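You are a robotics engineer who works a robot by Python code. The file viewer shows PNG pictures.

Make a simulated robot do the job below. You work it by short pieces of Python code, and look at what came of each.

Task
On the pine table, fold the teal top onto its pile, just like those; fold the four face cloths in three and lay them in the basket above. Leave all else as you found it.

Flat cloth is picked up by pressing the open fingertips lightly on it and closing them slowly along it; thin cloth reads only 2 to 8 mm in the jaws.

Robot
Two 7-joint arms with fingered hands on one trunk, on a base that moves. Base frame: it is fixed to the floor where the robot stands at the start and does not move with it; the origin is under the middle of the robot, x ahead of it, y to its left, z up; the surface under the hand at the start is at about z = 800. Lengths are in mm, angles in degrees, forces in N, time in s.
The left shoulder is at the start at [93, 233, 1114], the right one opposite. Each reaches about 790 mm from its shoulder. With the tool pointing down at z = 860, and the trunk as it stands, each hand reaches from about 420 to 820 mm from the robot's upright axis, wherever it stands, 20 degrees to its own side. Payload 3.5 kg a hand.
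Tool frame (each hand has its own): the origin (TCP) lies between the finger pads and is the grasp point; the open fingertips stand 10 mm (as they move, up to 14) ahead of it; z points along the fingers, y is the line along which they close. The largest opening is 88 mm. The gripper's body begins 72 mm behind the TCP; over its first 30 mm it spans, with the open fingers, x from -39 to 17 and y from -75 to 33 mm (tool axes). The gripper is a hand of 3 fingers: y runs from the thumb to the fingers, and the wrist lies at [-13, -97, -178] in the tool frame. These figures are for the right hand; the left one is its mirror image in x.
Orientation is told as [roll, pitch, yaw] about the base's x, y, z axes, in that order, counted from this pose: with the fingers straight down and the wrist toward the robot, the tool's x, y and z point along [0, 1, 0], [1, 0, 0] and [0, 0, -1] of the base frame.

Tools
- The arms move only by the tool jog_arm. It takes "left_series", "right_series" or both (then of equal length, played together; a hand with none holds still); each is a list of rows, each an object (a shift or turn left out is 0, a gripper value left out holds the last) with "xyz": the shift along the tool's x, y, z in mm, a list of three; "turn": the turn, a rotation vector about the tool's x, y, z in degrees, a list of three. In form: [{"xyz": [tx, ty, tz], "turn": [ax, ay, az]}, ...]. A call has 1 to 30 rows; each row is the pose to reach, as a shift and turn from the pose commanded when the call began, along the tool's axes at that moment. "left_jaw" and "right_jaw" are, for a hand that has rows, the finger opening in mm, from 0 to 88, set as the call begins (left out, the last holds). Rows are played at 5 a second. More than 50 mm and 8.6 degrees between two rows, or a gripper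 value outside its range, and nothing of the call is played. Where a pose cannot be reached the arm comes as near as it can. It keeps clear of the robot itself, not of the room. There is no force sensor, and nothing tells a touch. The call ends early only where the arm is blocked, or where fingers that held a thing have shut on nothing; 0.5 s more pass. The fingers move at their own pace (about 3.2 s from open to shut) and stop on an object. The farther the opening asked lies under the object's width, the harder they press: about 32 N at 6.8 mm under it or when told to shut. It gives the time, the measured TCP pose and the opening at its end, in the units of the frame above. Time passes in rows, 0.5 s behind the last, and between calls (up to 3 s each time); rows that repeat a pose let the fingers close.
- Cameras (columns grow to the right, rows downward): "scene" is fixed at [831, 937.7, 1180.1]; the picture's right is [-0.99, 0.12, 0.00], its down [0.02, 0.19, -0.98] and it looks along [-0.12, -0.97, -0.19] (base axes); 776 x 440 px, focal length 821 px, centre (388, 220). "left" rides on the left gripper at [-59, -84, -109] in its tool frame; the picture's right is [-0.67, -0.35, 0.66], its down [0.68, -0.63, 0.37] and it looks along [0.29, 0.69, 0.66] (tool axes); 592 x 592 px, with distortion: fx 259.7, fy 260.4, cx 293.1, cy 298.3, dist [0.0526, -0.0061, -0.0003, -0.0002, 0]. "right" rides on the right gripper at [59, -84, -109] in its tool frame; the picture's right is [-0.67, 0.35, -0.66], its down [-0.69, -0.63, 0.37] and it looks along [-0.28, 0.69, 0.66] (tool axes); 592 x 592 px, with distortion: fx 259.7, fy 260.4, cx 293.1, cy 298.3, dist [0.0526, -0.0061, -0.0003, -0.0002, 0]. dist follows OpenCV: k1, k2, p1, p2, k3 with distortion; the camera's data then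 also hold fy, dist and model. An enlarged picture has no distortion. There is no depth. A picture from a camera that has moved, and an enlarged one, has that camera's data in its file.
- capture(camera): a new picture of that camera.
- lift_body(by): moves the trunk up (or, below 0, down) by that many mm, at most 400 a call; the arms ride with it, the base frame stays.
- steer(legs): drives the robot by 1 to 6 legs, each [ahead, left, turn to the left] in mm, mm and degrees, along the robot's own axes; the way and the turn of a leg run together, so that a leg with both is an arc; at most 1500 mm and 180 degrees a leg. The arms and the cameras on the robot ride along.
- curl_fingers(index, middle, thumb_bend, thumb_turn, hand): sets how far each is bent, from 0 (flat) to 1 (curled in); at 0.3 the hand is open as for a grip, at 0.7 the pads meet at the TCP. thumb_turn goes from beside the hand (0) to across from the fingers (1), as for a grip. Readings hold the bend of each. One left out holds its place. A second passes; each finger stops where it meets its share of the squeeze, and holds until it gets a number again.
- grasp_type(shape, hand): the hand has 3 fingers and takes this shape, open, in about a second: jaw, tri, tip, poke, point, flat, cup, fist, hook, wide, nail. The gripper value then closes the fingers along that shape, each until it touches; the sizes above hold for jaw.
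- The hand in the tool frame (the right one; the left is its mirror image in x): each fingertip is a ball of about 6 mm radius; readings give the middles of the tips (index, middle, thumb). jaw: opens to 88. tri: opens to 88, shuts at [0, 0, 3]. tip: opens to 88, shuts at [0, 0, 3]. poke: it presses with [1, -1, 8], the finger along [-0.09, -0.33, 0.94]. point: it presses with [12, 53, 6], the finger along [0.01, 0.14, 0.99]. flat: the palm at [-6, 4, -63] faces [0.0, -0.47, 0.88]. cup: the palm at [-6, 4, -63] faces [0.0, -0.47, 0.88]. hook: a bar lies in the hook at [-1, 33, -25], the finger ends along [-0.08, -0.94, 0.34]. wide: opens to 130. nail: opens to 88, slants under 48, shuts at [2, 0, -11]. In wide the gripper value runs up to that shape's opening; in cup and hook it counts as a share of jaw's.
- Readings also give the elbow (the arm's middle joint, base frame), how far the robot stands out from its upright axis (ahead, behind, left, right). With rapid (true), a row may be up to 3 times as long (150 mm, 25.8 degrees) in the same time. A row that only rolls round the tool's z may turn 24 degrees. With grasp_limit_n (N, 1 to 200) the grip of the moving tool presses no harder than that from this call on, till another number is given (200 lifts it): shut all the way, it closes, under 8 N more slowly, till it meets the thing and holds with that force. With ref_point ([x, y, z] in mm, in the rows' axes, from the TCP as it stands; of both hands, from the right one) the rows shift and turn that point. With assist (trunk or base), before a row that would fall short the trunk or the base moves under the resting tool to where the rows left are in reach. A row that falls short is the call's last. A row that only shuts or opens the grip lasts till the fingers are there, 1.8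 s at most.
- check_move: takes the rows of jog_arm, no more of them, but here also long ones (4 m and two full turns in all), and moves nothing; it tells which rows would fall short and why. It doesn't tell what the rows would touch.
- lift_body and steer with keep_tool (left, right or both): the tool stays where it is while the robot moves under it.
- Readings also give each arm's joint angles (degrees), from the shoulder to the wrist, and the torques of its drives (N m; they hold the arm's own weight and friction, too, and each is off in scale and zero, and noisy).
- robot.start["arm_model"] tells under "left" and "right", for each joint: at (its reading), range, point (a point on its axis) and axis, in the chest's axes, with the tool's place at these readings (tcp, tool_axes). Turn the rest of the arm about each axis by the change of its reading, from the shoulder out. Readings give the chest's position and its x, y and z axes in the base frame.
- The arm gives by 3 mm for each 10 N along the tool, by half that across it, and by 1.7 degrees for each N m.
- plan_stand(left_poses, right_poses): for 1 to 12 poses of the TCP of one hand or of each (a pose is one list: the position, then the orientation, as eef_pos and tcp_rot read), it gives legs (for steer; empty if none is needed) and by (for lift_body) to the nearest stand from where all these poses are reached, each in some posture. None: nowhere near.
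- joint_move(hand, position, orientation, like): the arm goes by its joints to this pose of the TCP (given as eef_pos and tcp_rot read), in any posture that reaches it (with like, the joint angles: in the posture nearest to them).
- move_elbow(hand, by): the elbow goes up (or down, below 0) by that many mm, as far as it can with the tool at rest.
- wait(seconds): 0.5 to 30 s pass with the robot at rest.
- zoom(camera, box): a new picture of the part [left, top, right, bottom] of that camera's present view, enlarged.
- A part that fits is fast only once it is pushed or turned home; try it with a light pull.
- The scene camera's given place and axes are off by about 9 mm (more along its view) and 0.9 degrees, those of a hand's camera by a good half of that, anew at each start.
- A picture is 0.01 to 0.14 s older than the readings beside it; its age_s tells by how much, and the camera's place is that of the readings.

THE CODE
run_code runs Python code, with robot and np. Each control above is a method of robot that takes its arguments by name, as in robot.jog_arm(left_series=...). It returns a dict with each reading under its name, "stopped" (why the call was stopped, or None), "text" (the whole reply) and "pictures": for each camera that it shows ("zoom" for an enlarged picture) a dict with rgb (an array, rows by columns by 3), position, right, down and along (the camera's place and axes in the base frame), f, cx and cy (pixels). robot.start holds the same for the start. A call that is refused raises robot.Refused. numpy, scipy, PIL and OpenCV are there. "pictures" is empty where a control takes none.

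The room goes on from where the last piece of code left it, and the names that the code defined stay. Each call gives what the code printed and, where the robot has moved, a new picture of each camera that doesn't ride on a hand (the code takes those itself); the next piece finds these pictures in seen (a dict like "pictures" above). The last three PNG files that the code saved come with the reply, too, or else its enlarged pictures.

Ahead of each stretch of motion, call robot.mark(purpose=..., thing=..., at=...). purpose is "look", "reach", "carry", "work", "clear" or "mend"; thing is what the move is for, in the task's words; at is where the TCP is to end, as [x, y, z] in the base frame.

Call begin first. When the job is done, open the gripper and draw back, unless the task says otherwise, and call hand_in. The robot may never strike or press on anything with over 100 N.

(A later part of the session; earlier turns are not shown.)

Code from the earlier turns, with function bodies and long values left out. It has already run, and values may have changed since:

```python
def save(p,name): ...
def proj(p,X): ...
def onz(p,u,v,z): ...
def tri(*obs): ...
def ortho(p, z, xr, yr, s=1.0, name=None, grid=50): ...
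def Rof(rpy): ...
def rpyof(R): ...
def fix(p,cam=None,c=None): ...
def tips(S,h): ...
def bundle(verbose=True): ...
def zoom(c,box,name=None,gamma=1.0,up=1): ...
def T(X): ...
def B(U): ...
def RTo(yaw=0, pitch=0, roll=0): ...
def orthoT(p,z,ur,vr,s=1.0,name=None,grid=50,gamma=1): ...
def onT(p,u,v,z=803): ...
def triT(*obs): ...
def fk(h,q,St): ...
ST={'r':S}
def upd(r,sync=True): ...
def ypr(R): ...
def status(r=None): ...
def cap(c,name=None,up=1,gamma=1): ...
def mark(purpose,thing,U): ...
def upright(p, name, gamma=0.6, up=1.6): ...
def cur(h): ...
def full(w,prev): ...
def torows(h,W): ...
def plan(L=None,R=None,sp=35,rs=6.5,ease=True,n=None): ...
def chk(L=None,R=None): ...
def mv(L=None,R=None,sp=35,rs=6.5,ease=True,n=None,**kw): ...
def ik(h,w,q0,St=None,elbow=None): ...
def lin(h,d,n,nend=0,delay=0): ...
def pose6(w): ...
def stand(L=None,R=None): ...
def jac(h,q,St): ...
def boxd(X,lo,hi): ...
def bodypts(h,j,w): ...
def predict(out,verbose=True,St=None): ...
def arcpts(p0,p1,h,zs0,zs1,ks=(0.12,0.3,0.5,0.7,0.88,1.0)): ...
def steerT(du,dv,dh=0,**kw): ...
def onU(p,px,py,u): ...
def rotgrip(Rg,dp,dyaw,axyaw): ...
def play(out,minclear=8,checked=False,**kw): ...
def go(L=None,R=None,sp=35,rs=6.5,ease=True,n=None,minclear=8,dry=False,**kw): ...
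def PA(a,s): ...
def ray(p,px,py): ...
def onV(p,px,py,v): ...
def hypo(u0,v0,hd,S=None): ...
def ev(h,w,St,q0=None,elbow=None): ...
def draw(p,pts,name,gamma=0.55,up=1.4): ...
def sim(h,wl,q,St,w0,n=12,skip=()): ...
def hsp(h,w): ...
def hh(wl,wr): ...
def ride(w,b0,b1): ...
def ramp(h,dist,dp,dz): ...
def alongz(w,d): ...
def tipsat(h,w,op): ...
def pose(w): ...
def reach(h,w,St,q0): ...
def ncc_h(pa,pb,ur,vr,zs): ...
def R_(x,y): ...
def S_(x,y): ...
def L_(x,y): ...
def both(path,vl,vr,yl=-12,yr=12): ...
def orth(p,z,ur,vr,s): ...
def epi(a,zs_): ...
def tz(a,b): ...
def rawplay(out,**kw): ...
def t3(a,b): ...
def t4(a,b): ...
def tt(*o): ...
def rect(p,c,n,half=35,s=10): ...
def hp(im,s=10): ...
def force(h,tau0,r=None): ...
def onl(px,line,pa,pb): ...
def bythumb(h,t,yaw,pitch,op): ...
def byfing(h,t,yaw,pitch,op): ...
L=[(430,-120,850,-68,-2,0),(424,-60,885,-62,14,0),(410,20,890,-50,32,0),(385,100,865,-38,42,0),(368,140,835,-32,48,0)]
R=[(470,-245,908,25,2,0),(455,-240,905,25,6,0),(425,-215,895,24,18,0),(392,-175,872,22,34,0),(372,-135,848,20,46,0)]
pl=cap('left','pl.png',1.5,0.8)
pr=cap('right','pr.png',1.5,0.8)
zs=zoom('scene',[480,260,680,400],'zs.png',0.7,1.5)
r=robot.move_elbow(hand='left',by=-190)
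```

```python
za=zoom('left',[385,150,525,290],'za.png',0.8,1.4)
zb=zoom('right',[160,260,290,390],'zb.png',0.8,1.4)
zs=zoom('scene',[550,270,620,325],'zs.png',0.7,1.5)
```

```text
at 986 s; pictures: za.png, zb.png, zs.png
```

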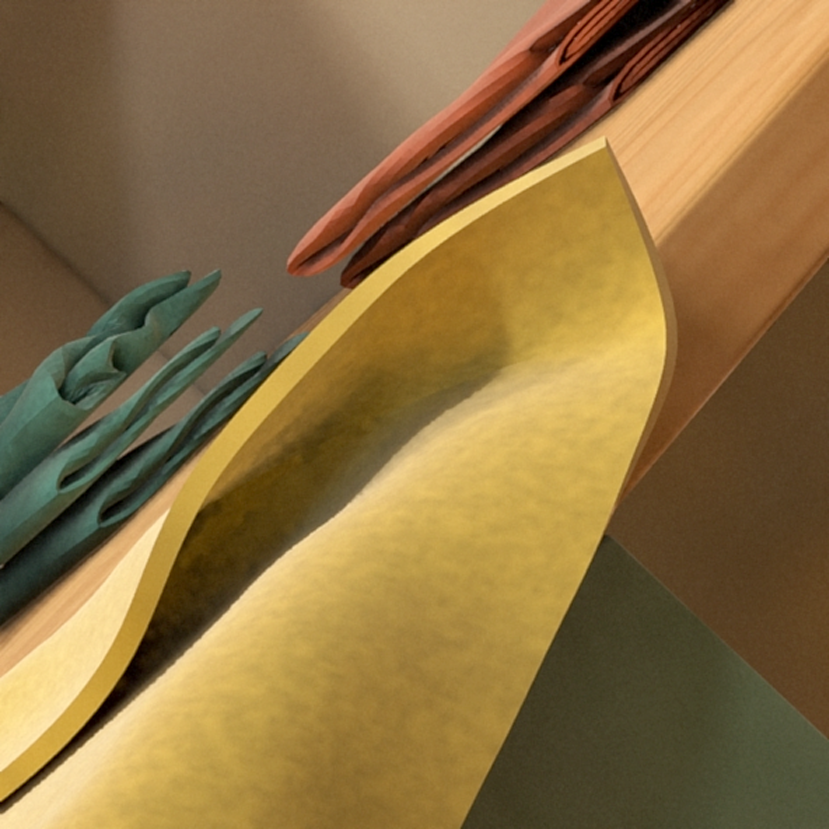

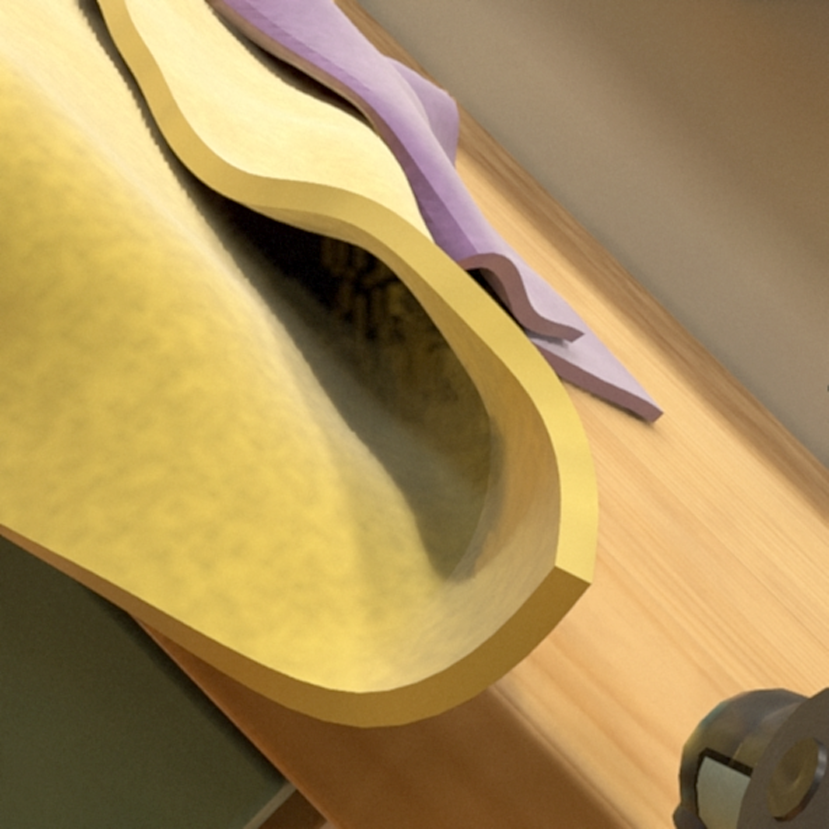

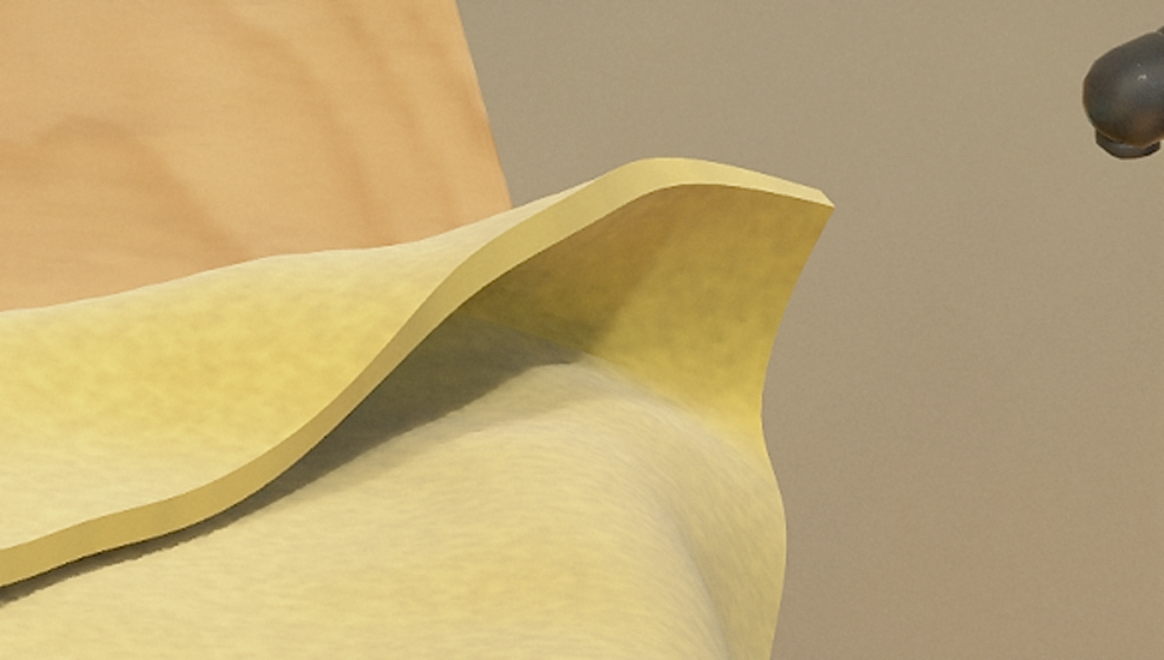

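```python
def trace(pa,ua,pts,pb,ub,line):
    line=np.array(line,float);out=[]
    for px in pts:
        best=None
        for a,b in zip(line[:-1],line[1:]):
            for s in np.linspace(0,1,15):
                q=a+(b-a)*s;X,e=triT((pa,px[0]/ua,px[1]/ua),(pb,q[0]/ub,q[1]/ub))
                if best is None or sum(e)<best[0]: best=(sum(e),X)
        out.append(best[1]);print(px,np.round(best[1],1),round(best[0],1))
    return np.array(out)
print('edge Y1-Y2')
trace(zs,1.5,[(828,200),(760,182),(680,170),(600,200),(520,240),(450,290),(380,370)],zb,1.4,[(573,575),(578,500),(555,420),(500,345),(440,275),(380,225),(320,203),(240,188),(190,145),(150,70)])
print('near hem')
trace(za,1.4,[(607,142),(640,215),(668,290),(668,370),(640,450),(600,540)],zb,1.4,[(573,575),(520,640),(450,690),(370,710),(280,690),(200,650),(130,610),(0,530)])
```

```text
edge Y1-Y2
(828, 200) [404.8 -77.3 833.4] 0.0
(760, 182) [ 409.5 -109.4  826.3] 0.0
(680, 170) [420.5 -99.8 829.6] 1.0
(600, 200) [ 429.8 -104.3  824.5] 0.0
(520, 240) [ 438.9 -110.4  816.9] 0.0
(450, 290) [451.7 -59.  825. ] 0.0
(380, 370) [460.6 -46.6 818.2] 0.2
near hem
(607, 142) [ 402.  -114.8  821. ] 0.0
(640, 215) [ 406.7 -114.7  808.4] 0.0
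(668, 290) [ 409.1 -110.1  796.5] 0.0
(668, 370) [409.  -97.3 788.2] 0.0
(640, 450) [410.2 -82.4 783. ] 0.0
(600, 540) [412.5 -66.3 778. ] 0.0
at 986 s; pictures: none, as the robot has not moved
```

```python
G=np.array([417,-108,805.]);zt=np.array([0.8,0.25,-0.55])
R=[(372,-128,842,50,38,-28),tuple(G-36*zt)+(90,20,-52),tuple(G-18*zt)+(96,17,-55),tuple(G)+(96,17,-55)]
L=[(395,120,850,-24,24,0),byfing('left',(448,93,826),-14,0,28),byfing('left',(449,92,809),-12,-5,28),byfing('left',(485,92,809),-12,-5,28)]
print([hh(a,b) for a,b in zip(L,R)],np.round(tipsat('right',R[-1],28),1))
go(L=L,R=R,sp=[20,16,8,9],rs=7,quiet=True,minclear=-10)
status()
pr=cap('right','pr.png',1.5,0.8)
zs=zoom('scene',[480,260,680,400],'zs.png',0.7,1.5)
```

```text
[(207, 2, 2, 'shelf', 469), (155, 17, 8, 'shelf', 432), (146, 17, 8, 'shelf', 433), (145, 17, 8, 'shelf', 402)] [[ 414.4  -87.3  805.3]
 [ 422.8  -89.8  816.3]
 [ 420.6 -126.5  798.1]]
left clear {'table': 55} end elbow [ 244.  366. 1052.] q [ 59  46 -68 100  59 -75  82] lim 16 err 0
right clear {'table': 65} end elbow [ 133. -468.  976.] q [ 30  49 -59 106 -35  -6  31] lim 20 err 0
t 990.5 stopped None base [-47.  -28.2] 0.3 chest [ -37.9  -31.5 1167.2] bow 6.9 travel [-244.0, 211.0] out [570.0, 250.0, 460.0, 510.0]
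  left [465.4  93.  815.3] [-12.   -4.7  -0. ] w 26.1 elbow [ 238.3  366.3 1040.9] q [ 56  46 -64 102  58 -78  81]
  right [ 417.4 -107.3  804.9] [ 96.   17.1 -55.1] w 27.8 elbow [ 134.  -470.3  975. ] q [ 30  50 -59 107 -33  -7  29]
at 991 s; pictures: scene, pr.png, zs.png
```

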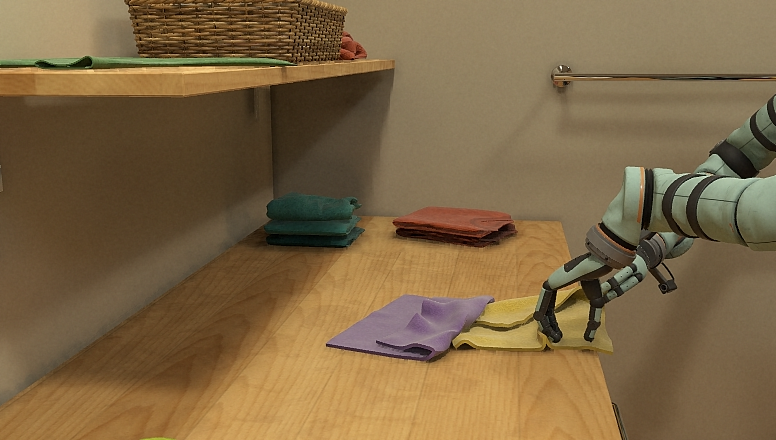

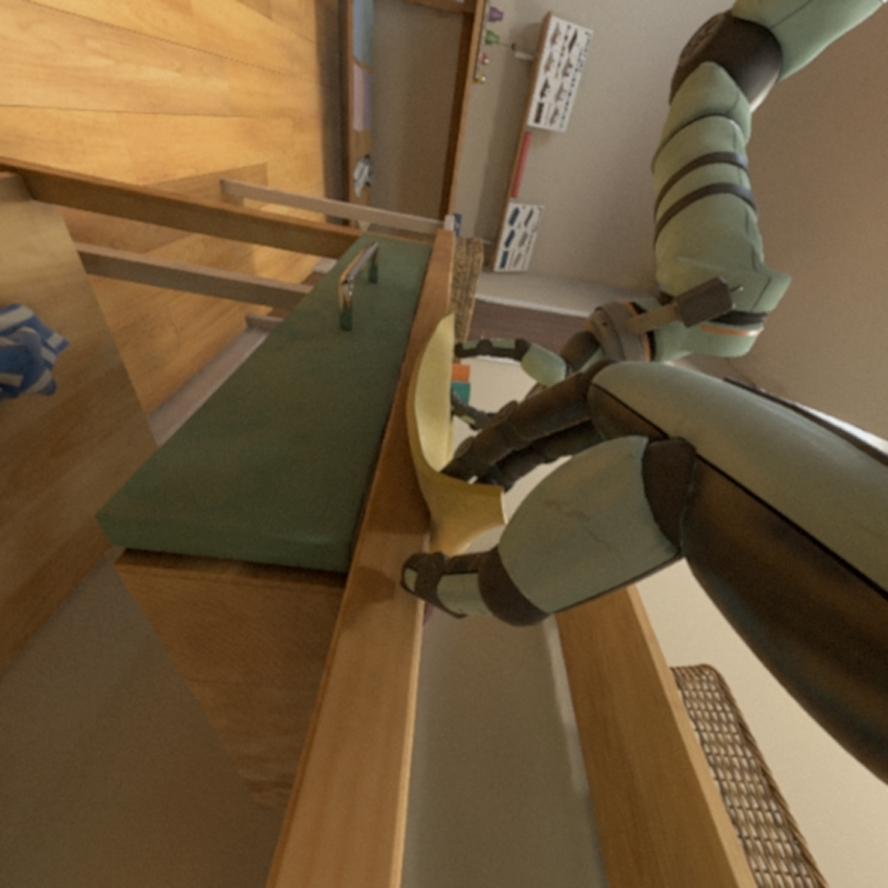

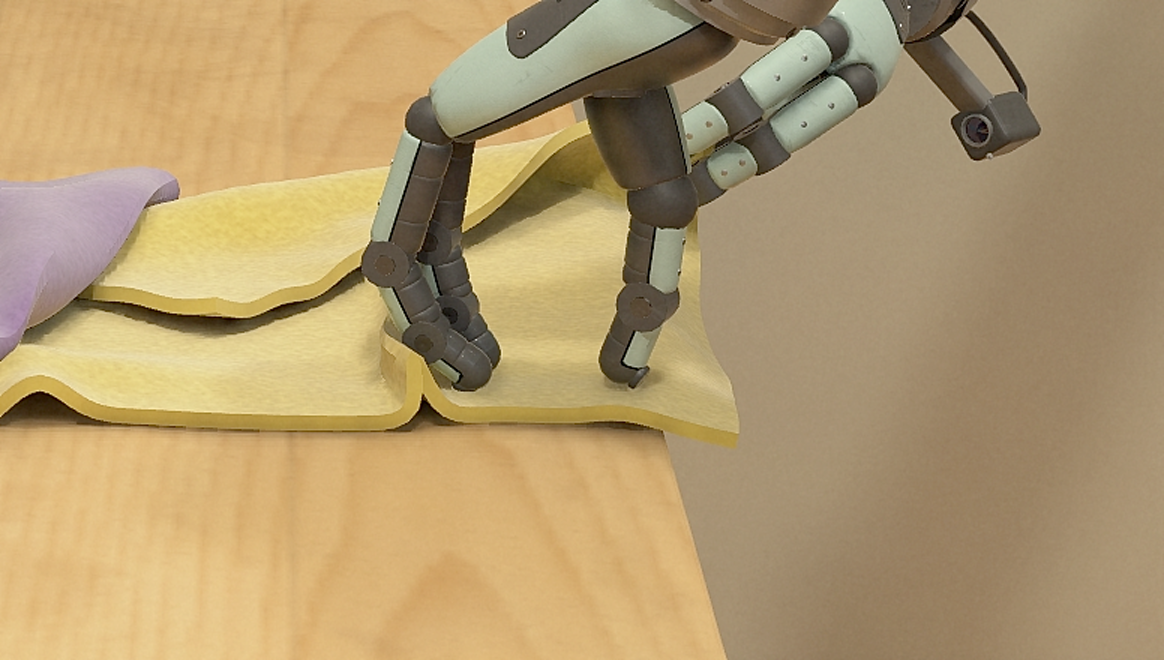

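```python
print('Y4',tt((zs,738,435),(pr,447,317)))
L=[(463,94,832,-13,2,0),(425,100,842,-16,26,0),bythumb('left',(390,108,800),-20,48,28),bythumb('left',(402,105,789),-20,52,28),bythumb('left',(421,99,791),-20,52,28)]
R=[tuple(cur('right'))]*5
go(L=L,R=R,sp=[14,20,16,9,7],rs=7,quiet=True,minclear=2,rj=0,lim=18)
w=np.array(bythumb('left',(421,99,795),-20,52,4))-cur('left')
play({'left':lin('left',w[:3],5,2)},lj=0,lim=18,minclear=-10,quiet=True)
status()
pl=cap('left','pl.png',1.5,0.8);pr=cap('right','pr.png',1.5,0.8)
zs=zoom('scene',[480,260,680,400],'zs.png',0.7,1.5)
```

```text
Y4 (array([413.9,  92.8, 796.1]), array([3.6, 3.6]))
left clear {'table': 58} end elbow [ 91. 395. 940.] q [ 21  44 -58 104 -60 -47 125] lim 22 err 0
right clear {'table': 65} end elbow [ 134. -469.  975.] q [ 30  49 -59 106 -33  -6  29] lim 37 err 0
t 996.4 stopped None base [-47.  -28.2] 0.3 chest [ -39.   -31.2 1167.3] bow 6.9 travel [-244.0, 211.0] out [490.0, 250.0, 500.0, 510.0]
  left [424.1  98.  804.8] [-20.2  52.3   0.2] w 0.0 elbow [ 85.5 398.4 942. ] q [ 20  45 -58 105 -62 -48 127]
  right [ 417.2 -107.3  804.5] [ 96.   17.1 -55.1] w 0.0 elbow [ 134.  -470.3  974. ] q [ 30  49 -59 106 -33  -7  28]
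at 997 s; pictures: scene, pl.png, pr.png, zs.png
```

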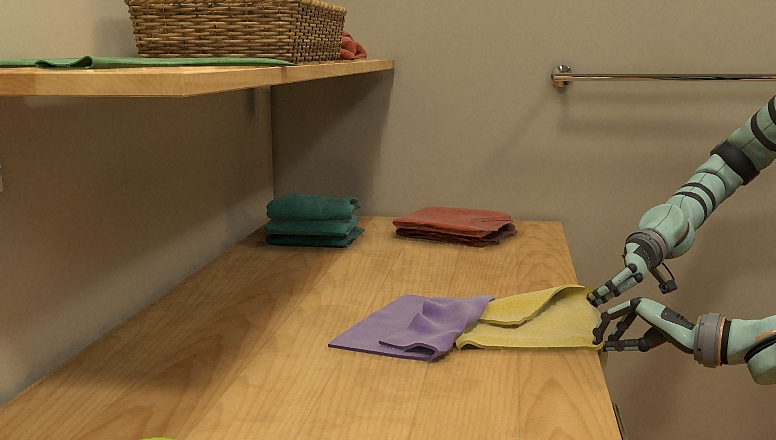

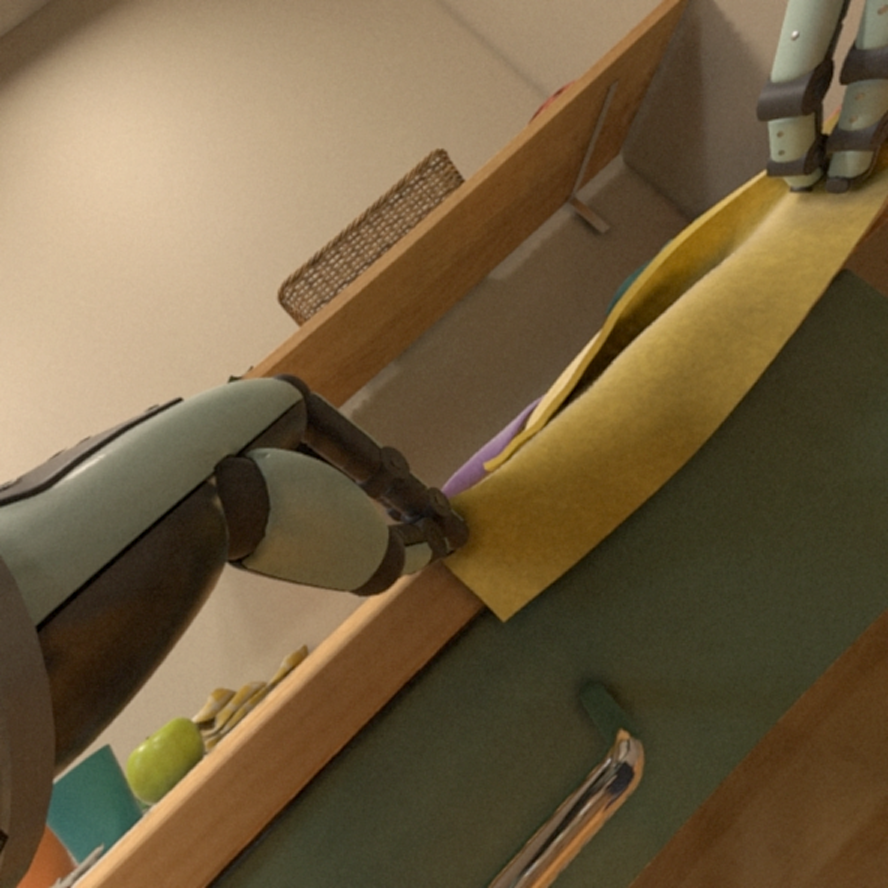

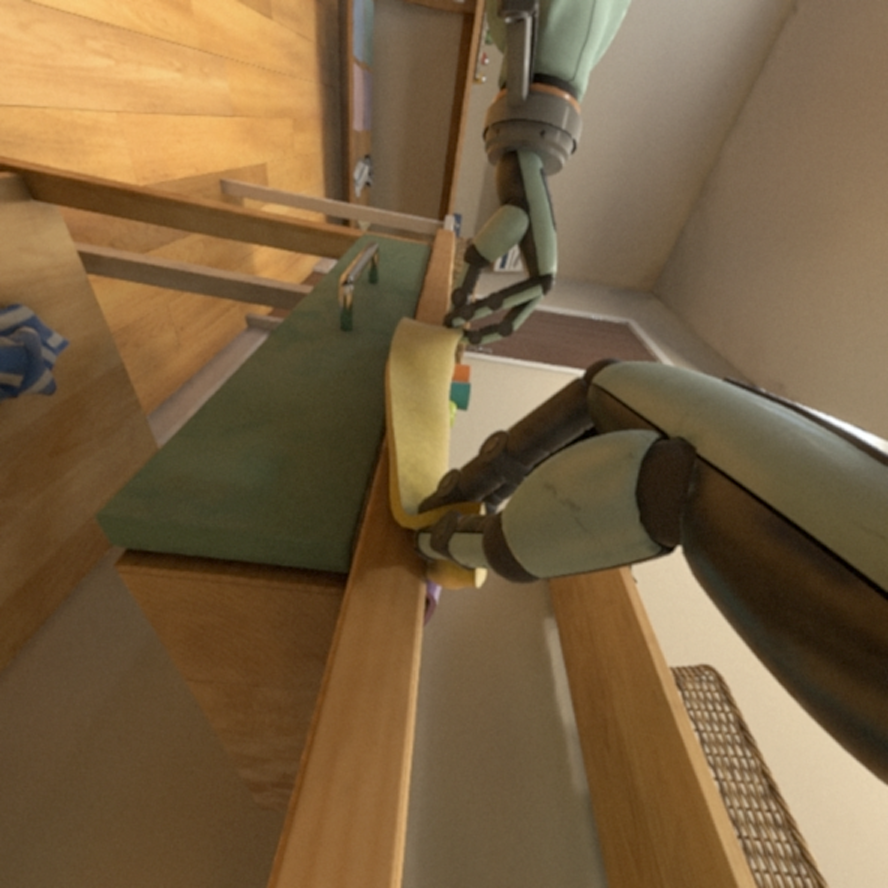

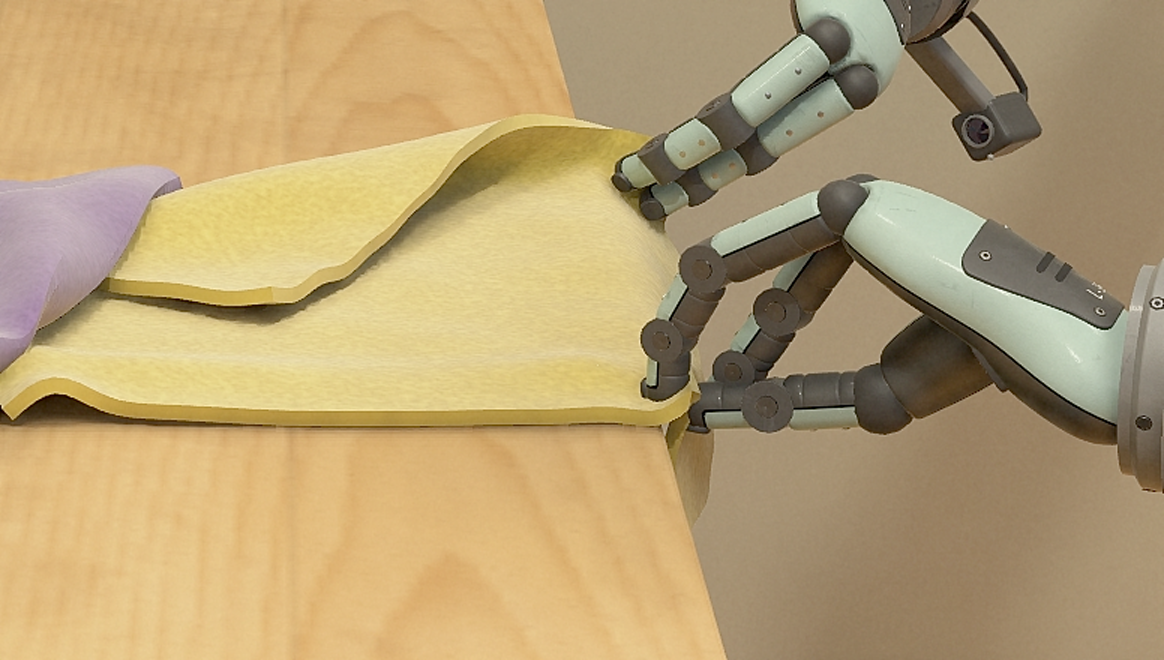

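```python
mark('mend','yellow face cloth: take the left corner again',[385,130,800])
L=[(412,102,812,-21,52,0),(392,118,808,-24,54,0),(378,135,800,-26,56,0)]
R=[(412,-110,816,80,26,-40),(407,-114,826,48,40,-18),(404,-116,834,20,46,0)]
go(L=L,R=R,sp=12,rs=7,quiet=True,minclear=-10,lj=28)
status()
pl=cap('left','pl.png',1.5,0.8);pr=cap('right','pr.png',1.5,0.8)
zs=zoom('scene',[480,260,680,400],'zs.png',0.7,1.5)
```

```text
left clear {'table': 62} end elbow [ 58. 434. 968.] q [ 15  54 -61 106 -82 -50 149] lim 23 err 0
right clear {'table': 67} end elbow [  -6. -365.  876.] q [  1  21 -32 115 -29 -27  57] lim 29 err 0
t 1000.2 stopped None base [-47.  -28.2] 0.3 chest [ -39.   -30.5 1166.9] bow 6.9 travel [-244.0, 211.0] out [470.0, 250.0, 540.0, 410.0]
  left [377.7 133.5 800.4] [-26.5  56.    0.3] w 28.7 elbow [ 56.2 433.9 968. ] q [ 14  54 -60 107 -82 -49 148]
  right [ 404.4 -114.5  833.6] [19.5 46.1  0.5] w 0.0 elbow [  -5.2 -366.2  876. ] q [  1  21 -33 115 -30 -28  59]
at 1000 s; pictures: scene, pl.png, pr.png, zs.png
```

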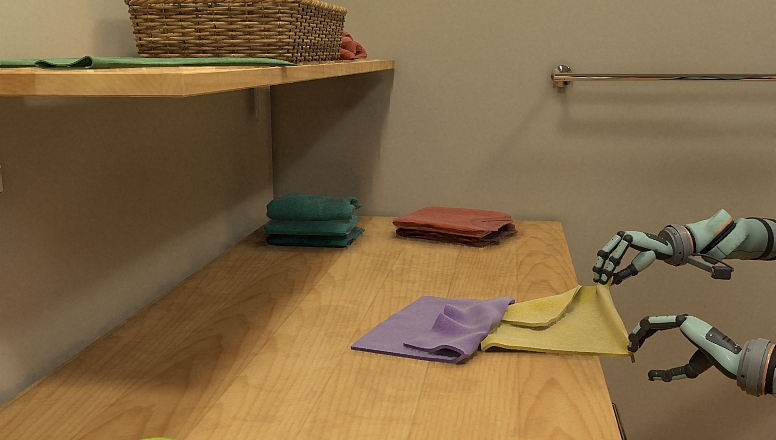

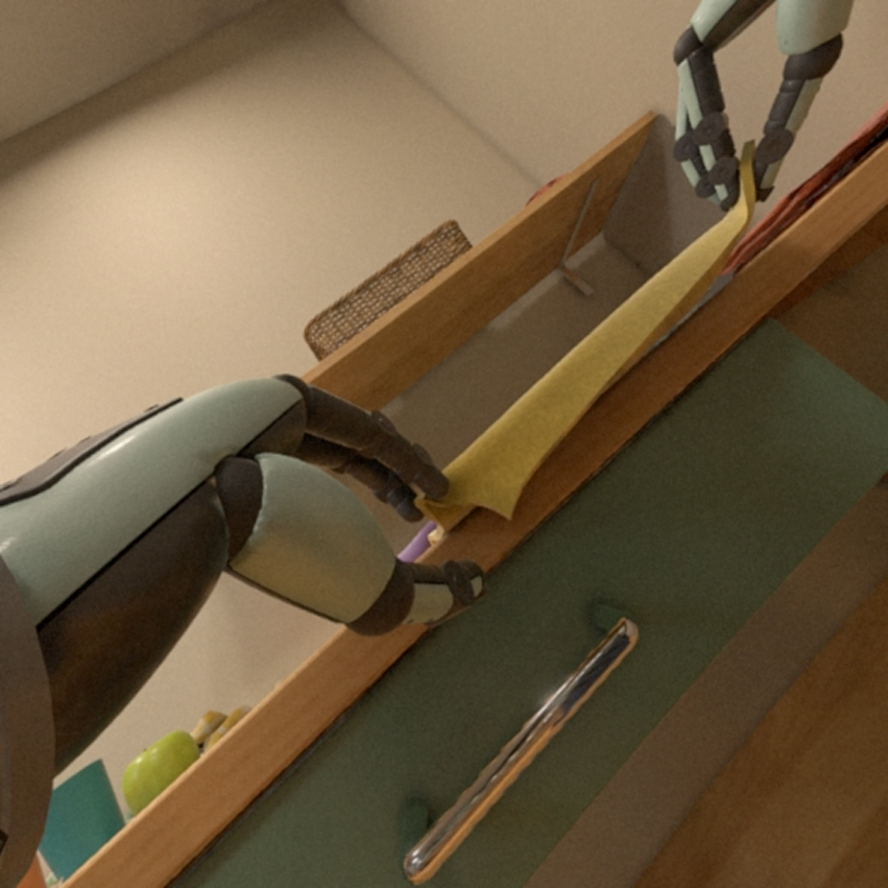

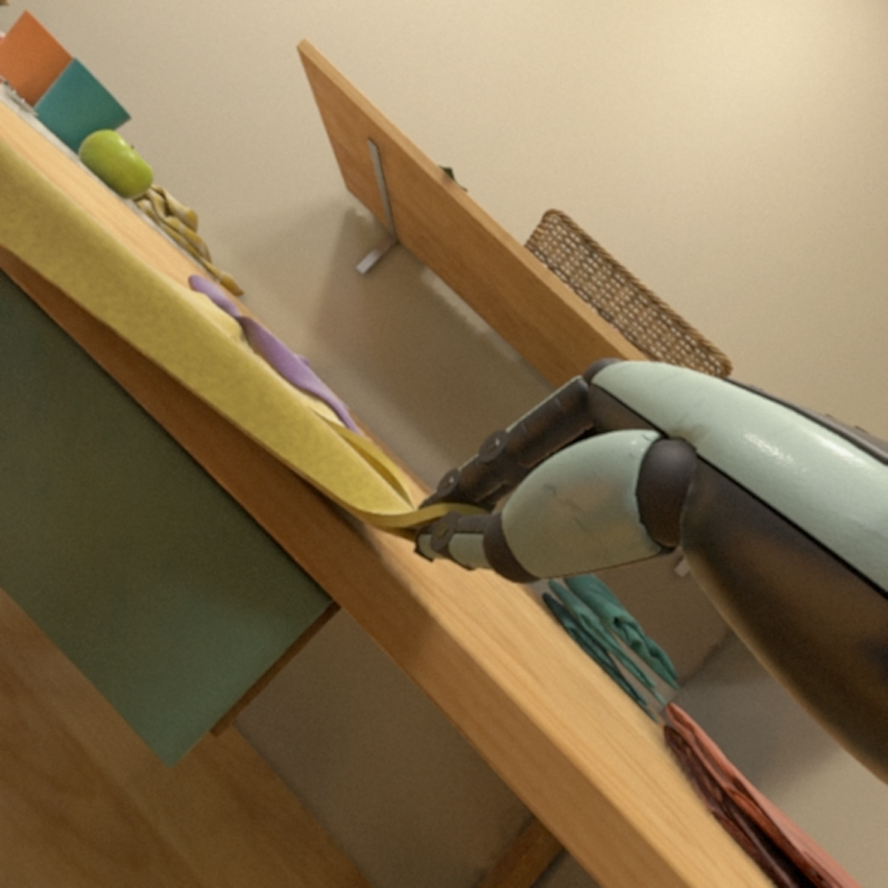

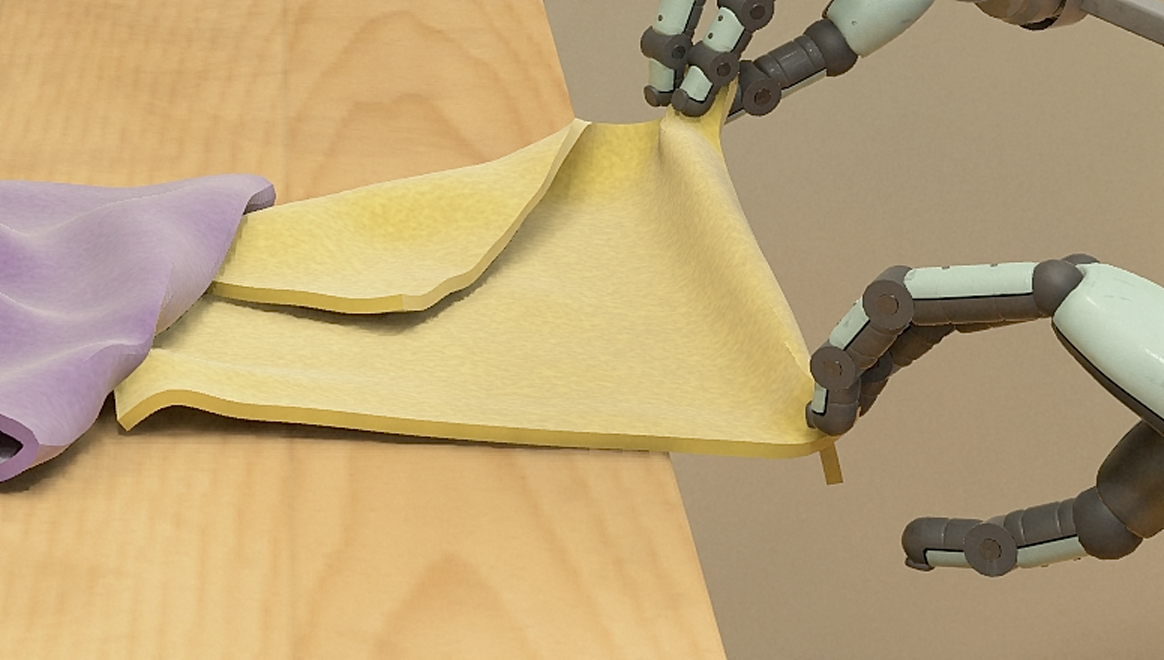

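```python
za=zoom('left',[240,280,380,420],'za.png',0.7,1.4)
zs=zoom('scene',[600,315,670,380],'zs.png',0.7,1.5)
print(np.round([T(t) for t in tips(ST['r'],'left')],1),ST['r']['left_bend'])
```

```text
[[388.7 123.1 815.1]
 [394.  134.9 815.6]
 [368.4 138.5 781.9]] [0.56, 0.57, 0.56, 1.0]
at 1000 s; pictures: za.png, zs.png
```

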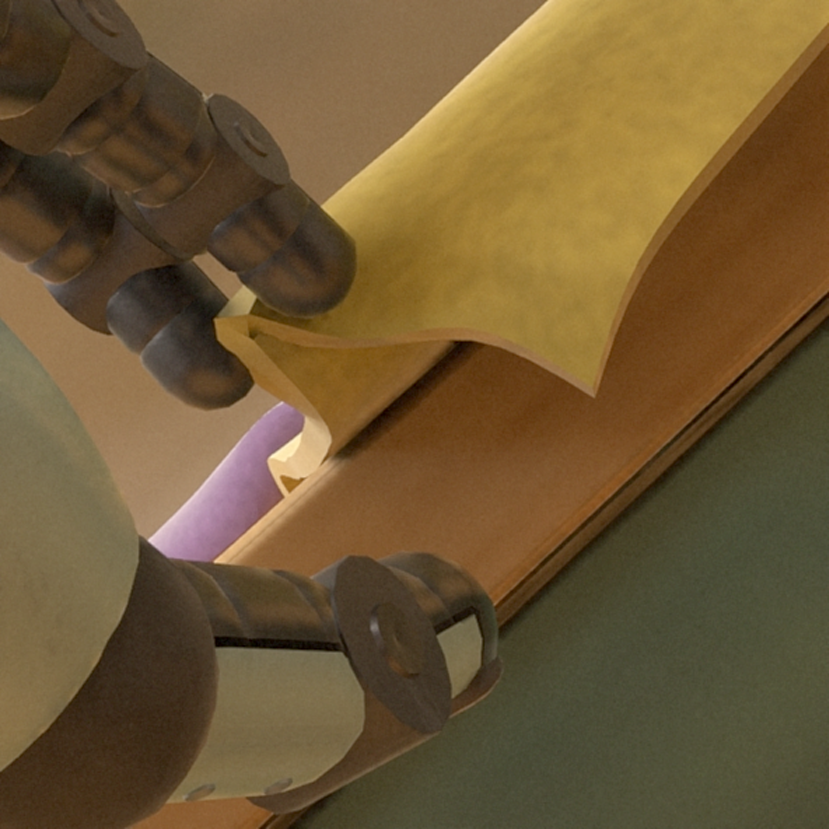

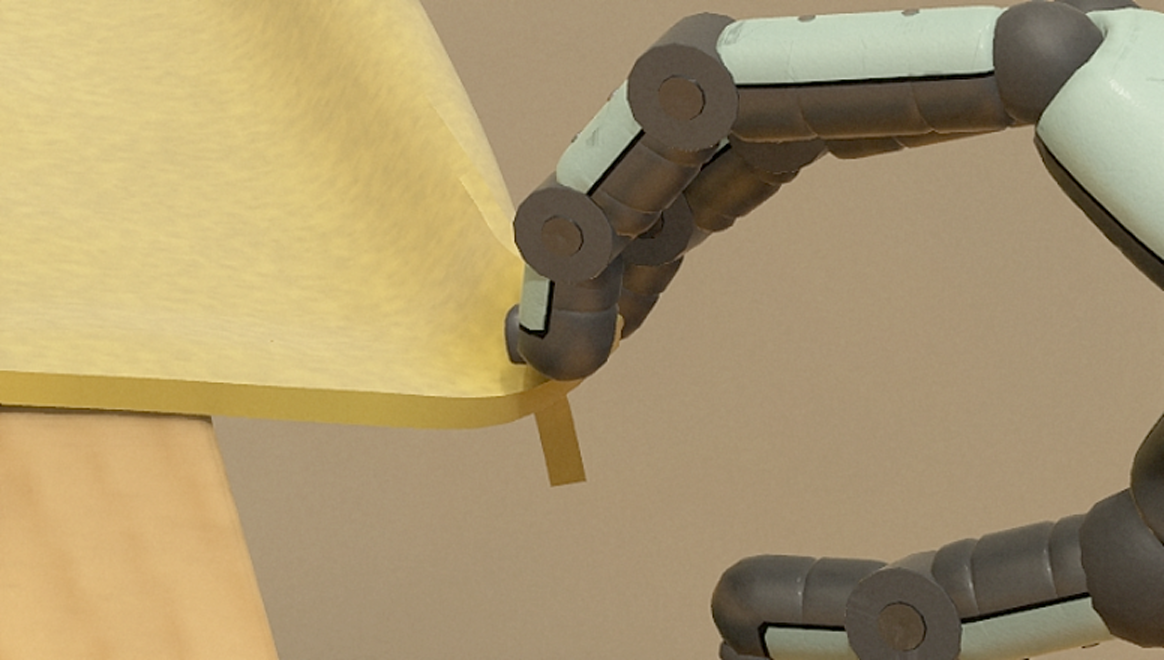

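```python
mark('work','yellow face cloth: hang it straight',[570,-118,1046])
play({'left':lin('left',[8,-8,10],5,2)},lj=0,lim=18,minclear=-10,quiet=True)
L=[(402,118,870,-20,46,0),(445,115,950,-16,34,0),(510,114,1008,-14,22,0),(568,114,1034,-12,14,0)]
R=[(410,-116,886,18,40,0),(447,-117,962,16,32,0),(512,-118,1020,14,22,0),(570,-118,1046,12,14,0)]
go(L=L,R=R,sp=24,rs=6,quiet=True,minclear=-10)
status()
pl=cap('left','pl.png',1.5,0.8);pr=cap('right','pr.png',1.5,0.8)
zs=zoom('scene',[300,130,660,400],'zs.png',0.7,1.5)
```

```text
left clear {'table': 95} end elbow [ 263.  378. 1131.] q [ 72  53 -51 100  67 -78  72] lim 12 err 0
right clear {'table': 106} end elbow [ 268. -292. 1006.] q [  58   16  -13   96   50 -108   56] lim 14 err 0
t 1005.7 stopped None base [-47.  -28.2] 0.3 chest [ -36.7  -30.5 1167.1] bow 7.0 travel [-244.0, 211.0] out [650.0, 250.0, 480.0, 320.0]
  left [ 567.9  113.9 1034.6] [-12.1  13.9   0.1] w 0.0 elbow [ 262.6  380.2 1136. ] q [ 72  54 -52 101  67 -78  74]
  right [ 569.7 -117.1 1046.2] [11.8 14.3  0.3] w 0.0 elbow [ 268.6 -290.7 1003. ] q [  58   15  -13   97   50 -110   56]
at 1007 s; pictures: scene, pl.png, pr.png, zs.png
```

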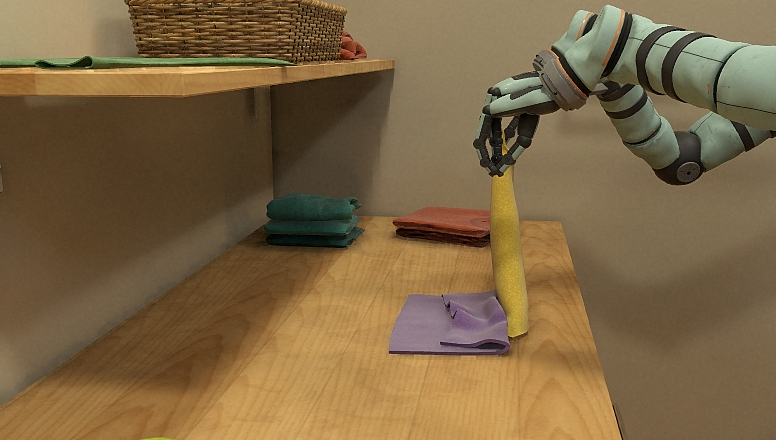

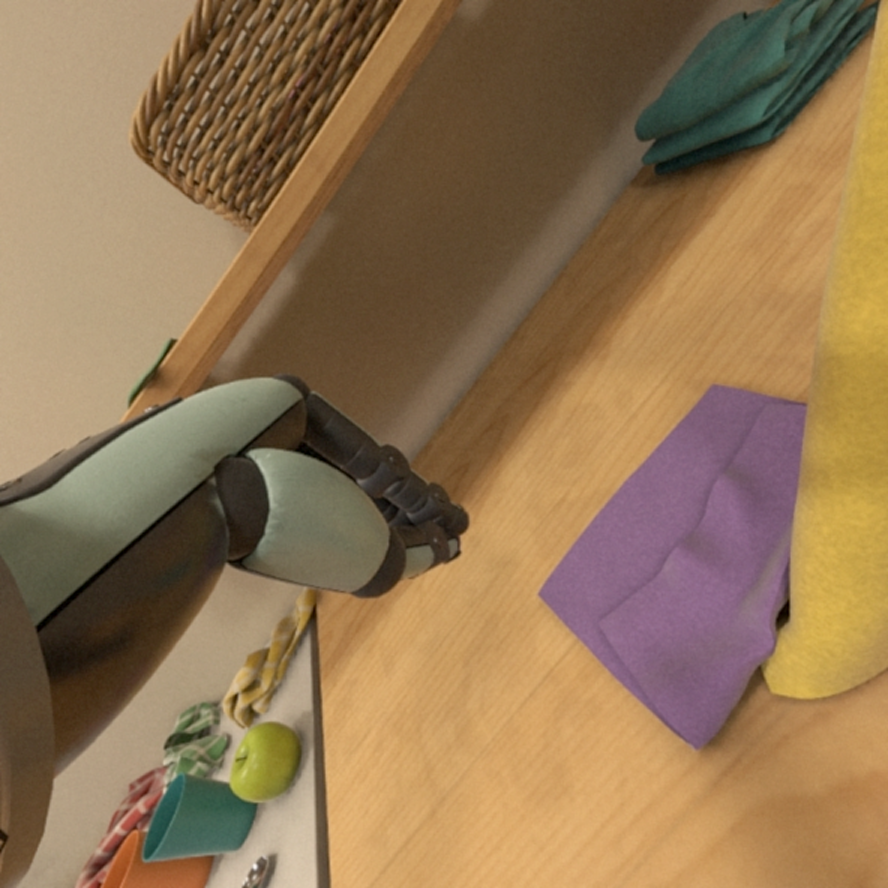

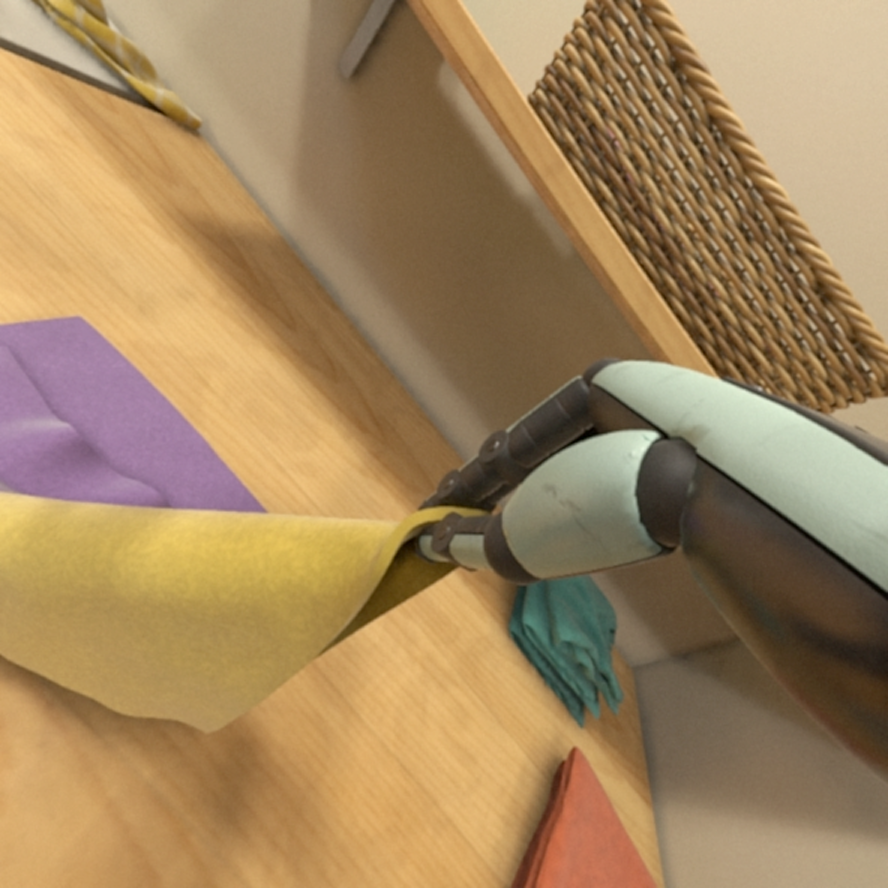

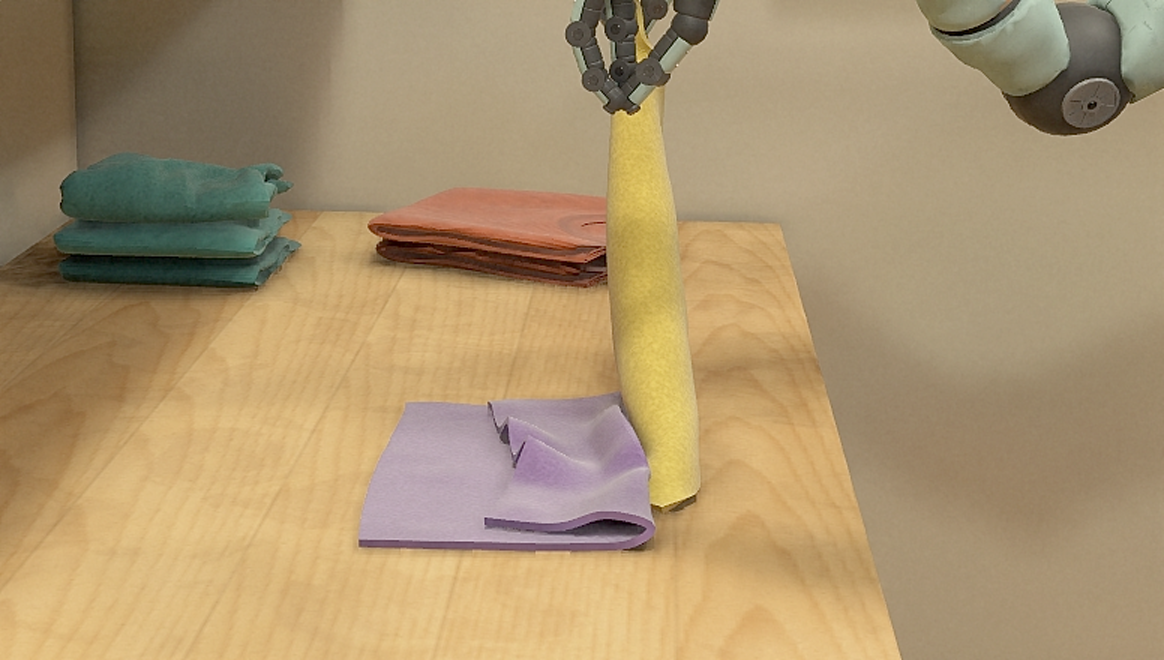

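```python
print([np.round(onT(pr,213/1.5,732/1.5,z)) for z in (804,820,850)])
print('P4',tt((pl,540,594),(pr,80,317),(zs,360,540)),'P1',tt((pl,714,384),(zs,407,403)),'crease L',tt((pl,697,748),(zs,655,530)))
mark('mend','yellow face cloth: take the left corner again',[420,90,900])
go(L=[(500,135,1000,-22,16,0),(425,110,915,-42,18,0)],sp=28,quiet=True,lj=28)
pl=cap('left','pl.png',1.5,0.8);pr=cap('right','pr.png',1.5,0.8)
```

```text
[array([ 566., -157.,  804.]), array([ 560., -153.,  820.]), array([ 550., -146.,  850.])]
P4 (array([695. , 160.6, 803.8]), array([0.8, 0.6, 0.6])) P1 (array([701.6, -86. , 803.9]), array([0.2, 0.2])) crease L (array([543.9, 142.4, 811.7]), array([0.3, 0.3]))
left clear {} end elbow [ 167.  456. 1083.] q [ 46  67 -53 123  52 -42  46] lim 20 err 0
at 1009 s; pictures: scene, pl.png, pr.png
```

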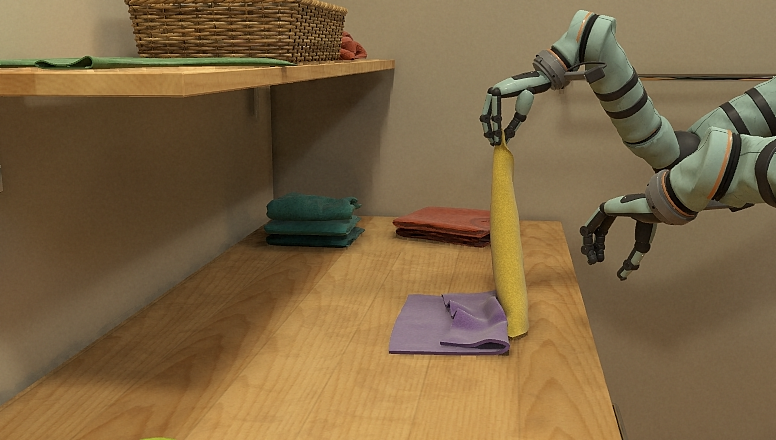

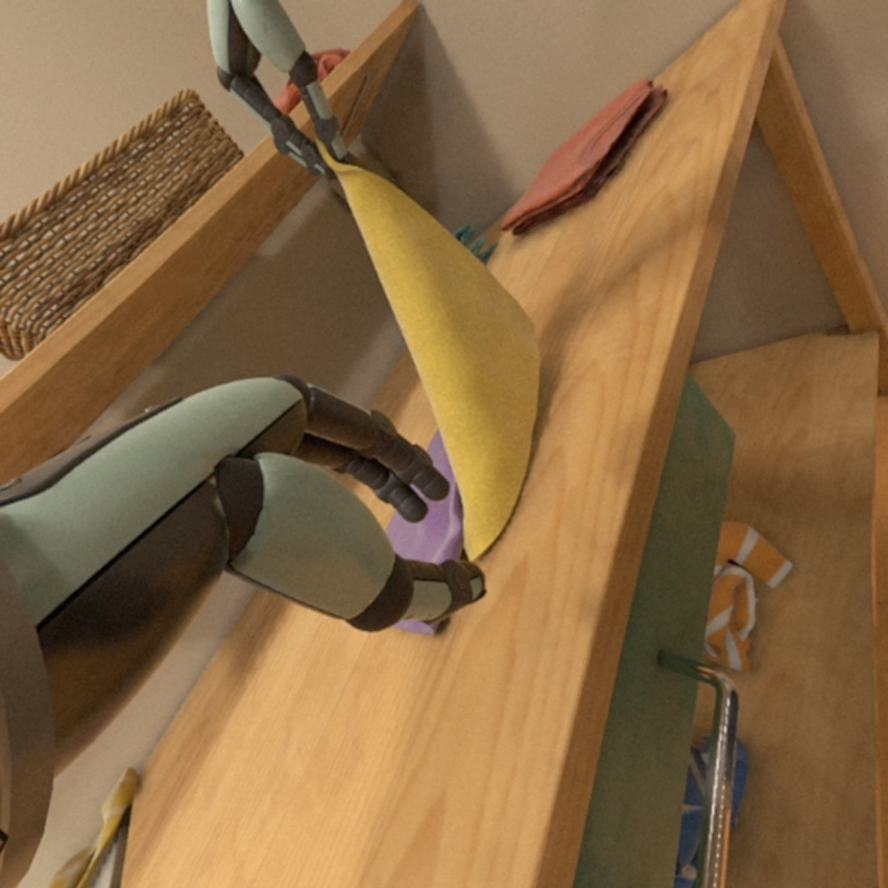

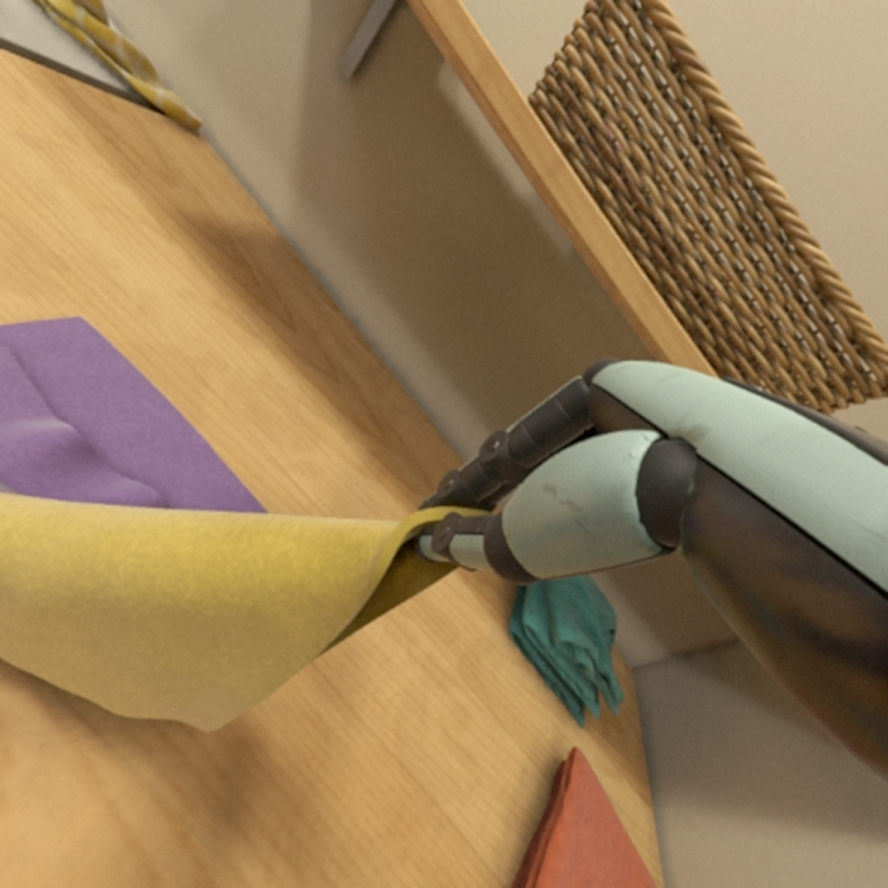

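```python
mark('mend','yellow face cloth: drape its loose corner over the table edge',[628,-185,855])
steerT(-100,22,0)
St=ST['r'];q,w=sim('right',[(408,-72,1042,14,4,0),(406,-72,1020,14,4,0),(480,-95,1000,16,8,0),(560,-135,945,20,12,0),(628,-185,855,24,18,0)],St['right_joint angles'],St,cur('right'))
go(R=[(435,-82,1046,13,8,0),(408,-72,1042,14,4,0),(406,-72,1020,14,4,0)],L=[(335,130,912,-42,18,0),(345,125,908,-42,18,0),(350,120,905,-42,18,0)],sp=[14,10,8],quiet=True)
pl=cap('left','pl.png',1.5,0.8);pr=cap('right','pr.png',1.5,0.8)
zs=zoom('scene',[380,130,740,400],'zs.png',0.7,1.5)
```

```text
t 1010.9 stopped None base [-146.6   -6.6] 0.1 chest [-138.4   -7.5 1167.4] bow 6.9 travel [-244.0, 211.0] out [650.0, 260.0, 550.0, 320.0]
  left [324.1 133.4 915.2] [-41.7  18.1  -0.1] w 26.7 elbow [  63.5  479.4 1087. ] q [ 46  68 -53 124  52 -42  47]
  right [ 469.6  -93.6 1045.9] [12.  13.9 -0.1] w 0.0 elbow [ 169.2 -268.  1004. ] q [  58   15  -13   97   50 -110   56]
right [ 628. -185.  855.   24.   18.    0.] {} elbow [ 188. -273. 1039.] q [ 76  15 -24   6  89 -31 -43] lim 3 err 62
left clear {} end elbow [  86.  462. 1075.] q [ 49  63 -56 116  53 -41  44] lim 21 err 0
right clear {} end elbow [ 153. -238.  982.] q [  54    9  -12  103   60 -131   67] lim 28 err 0
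at 1015 s; pictures: scene, pl.png, pr.png, zs.png
```

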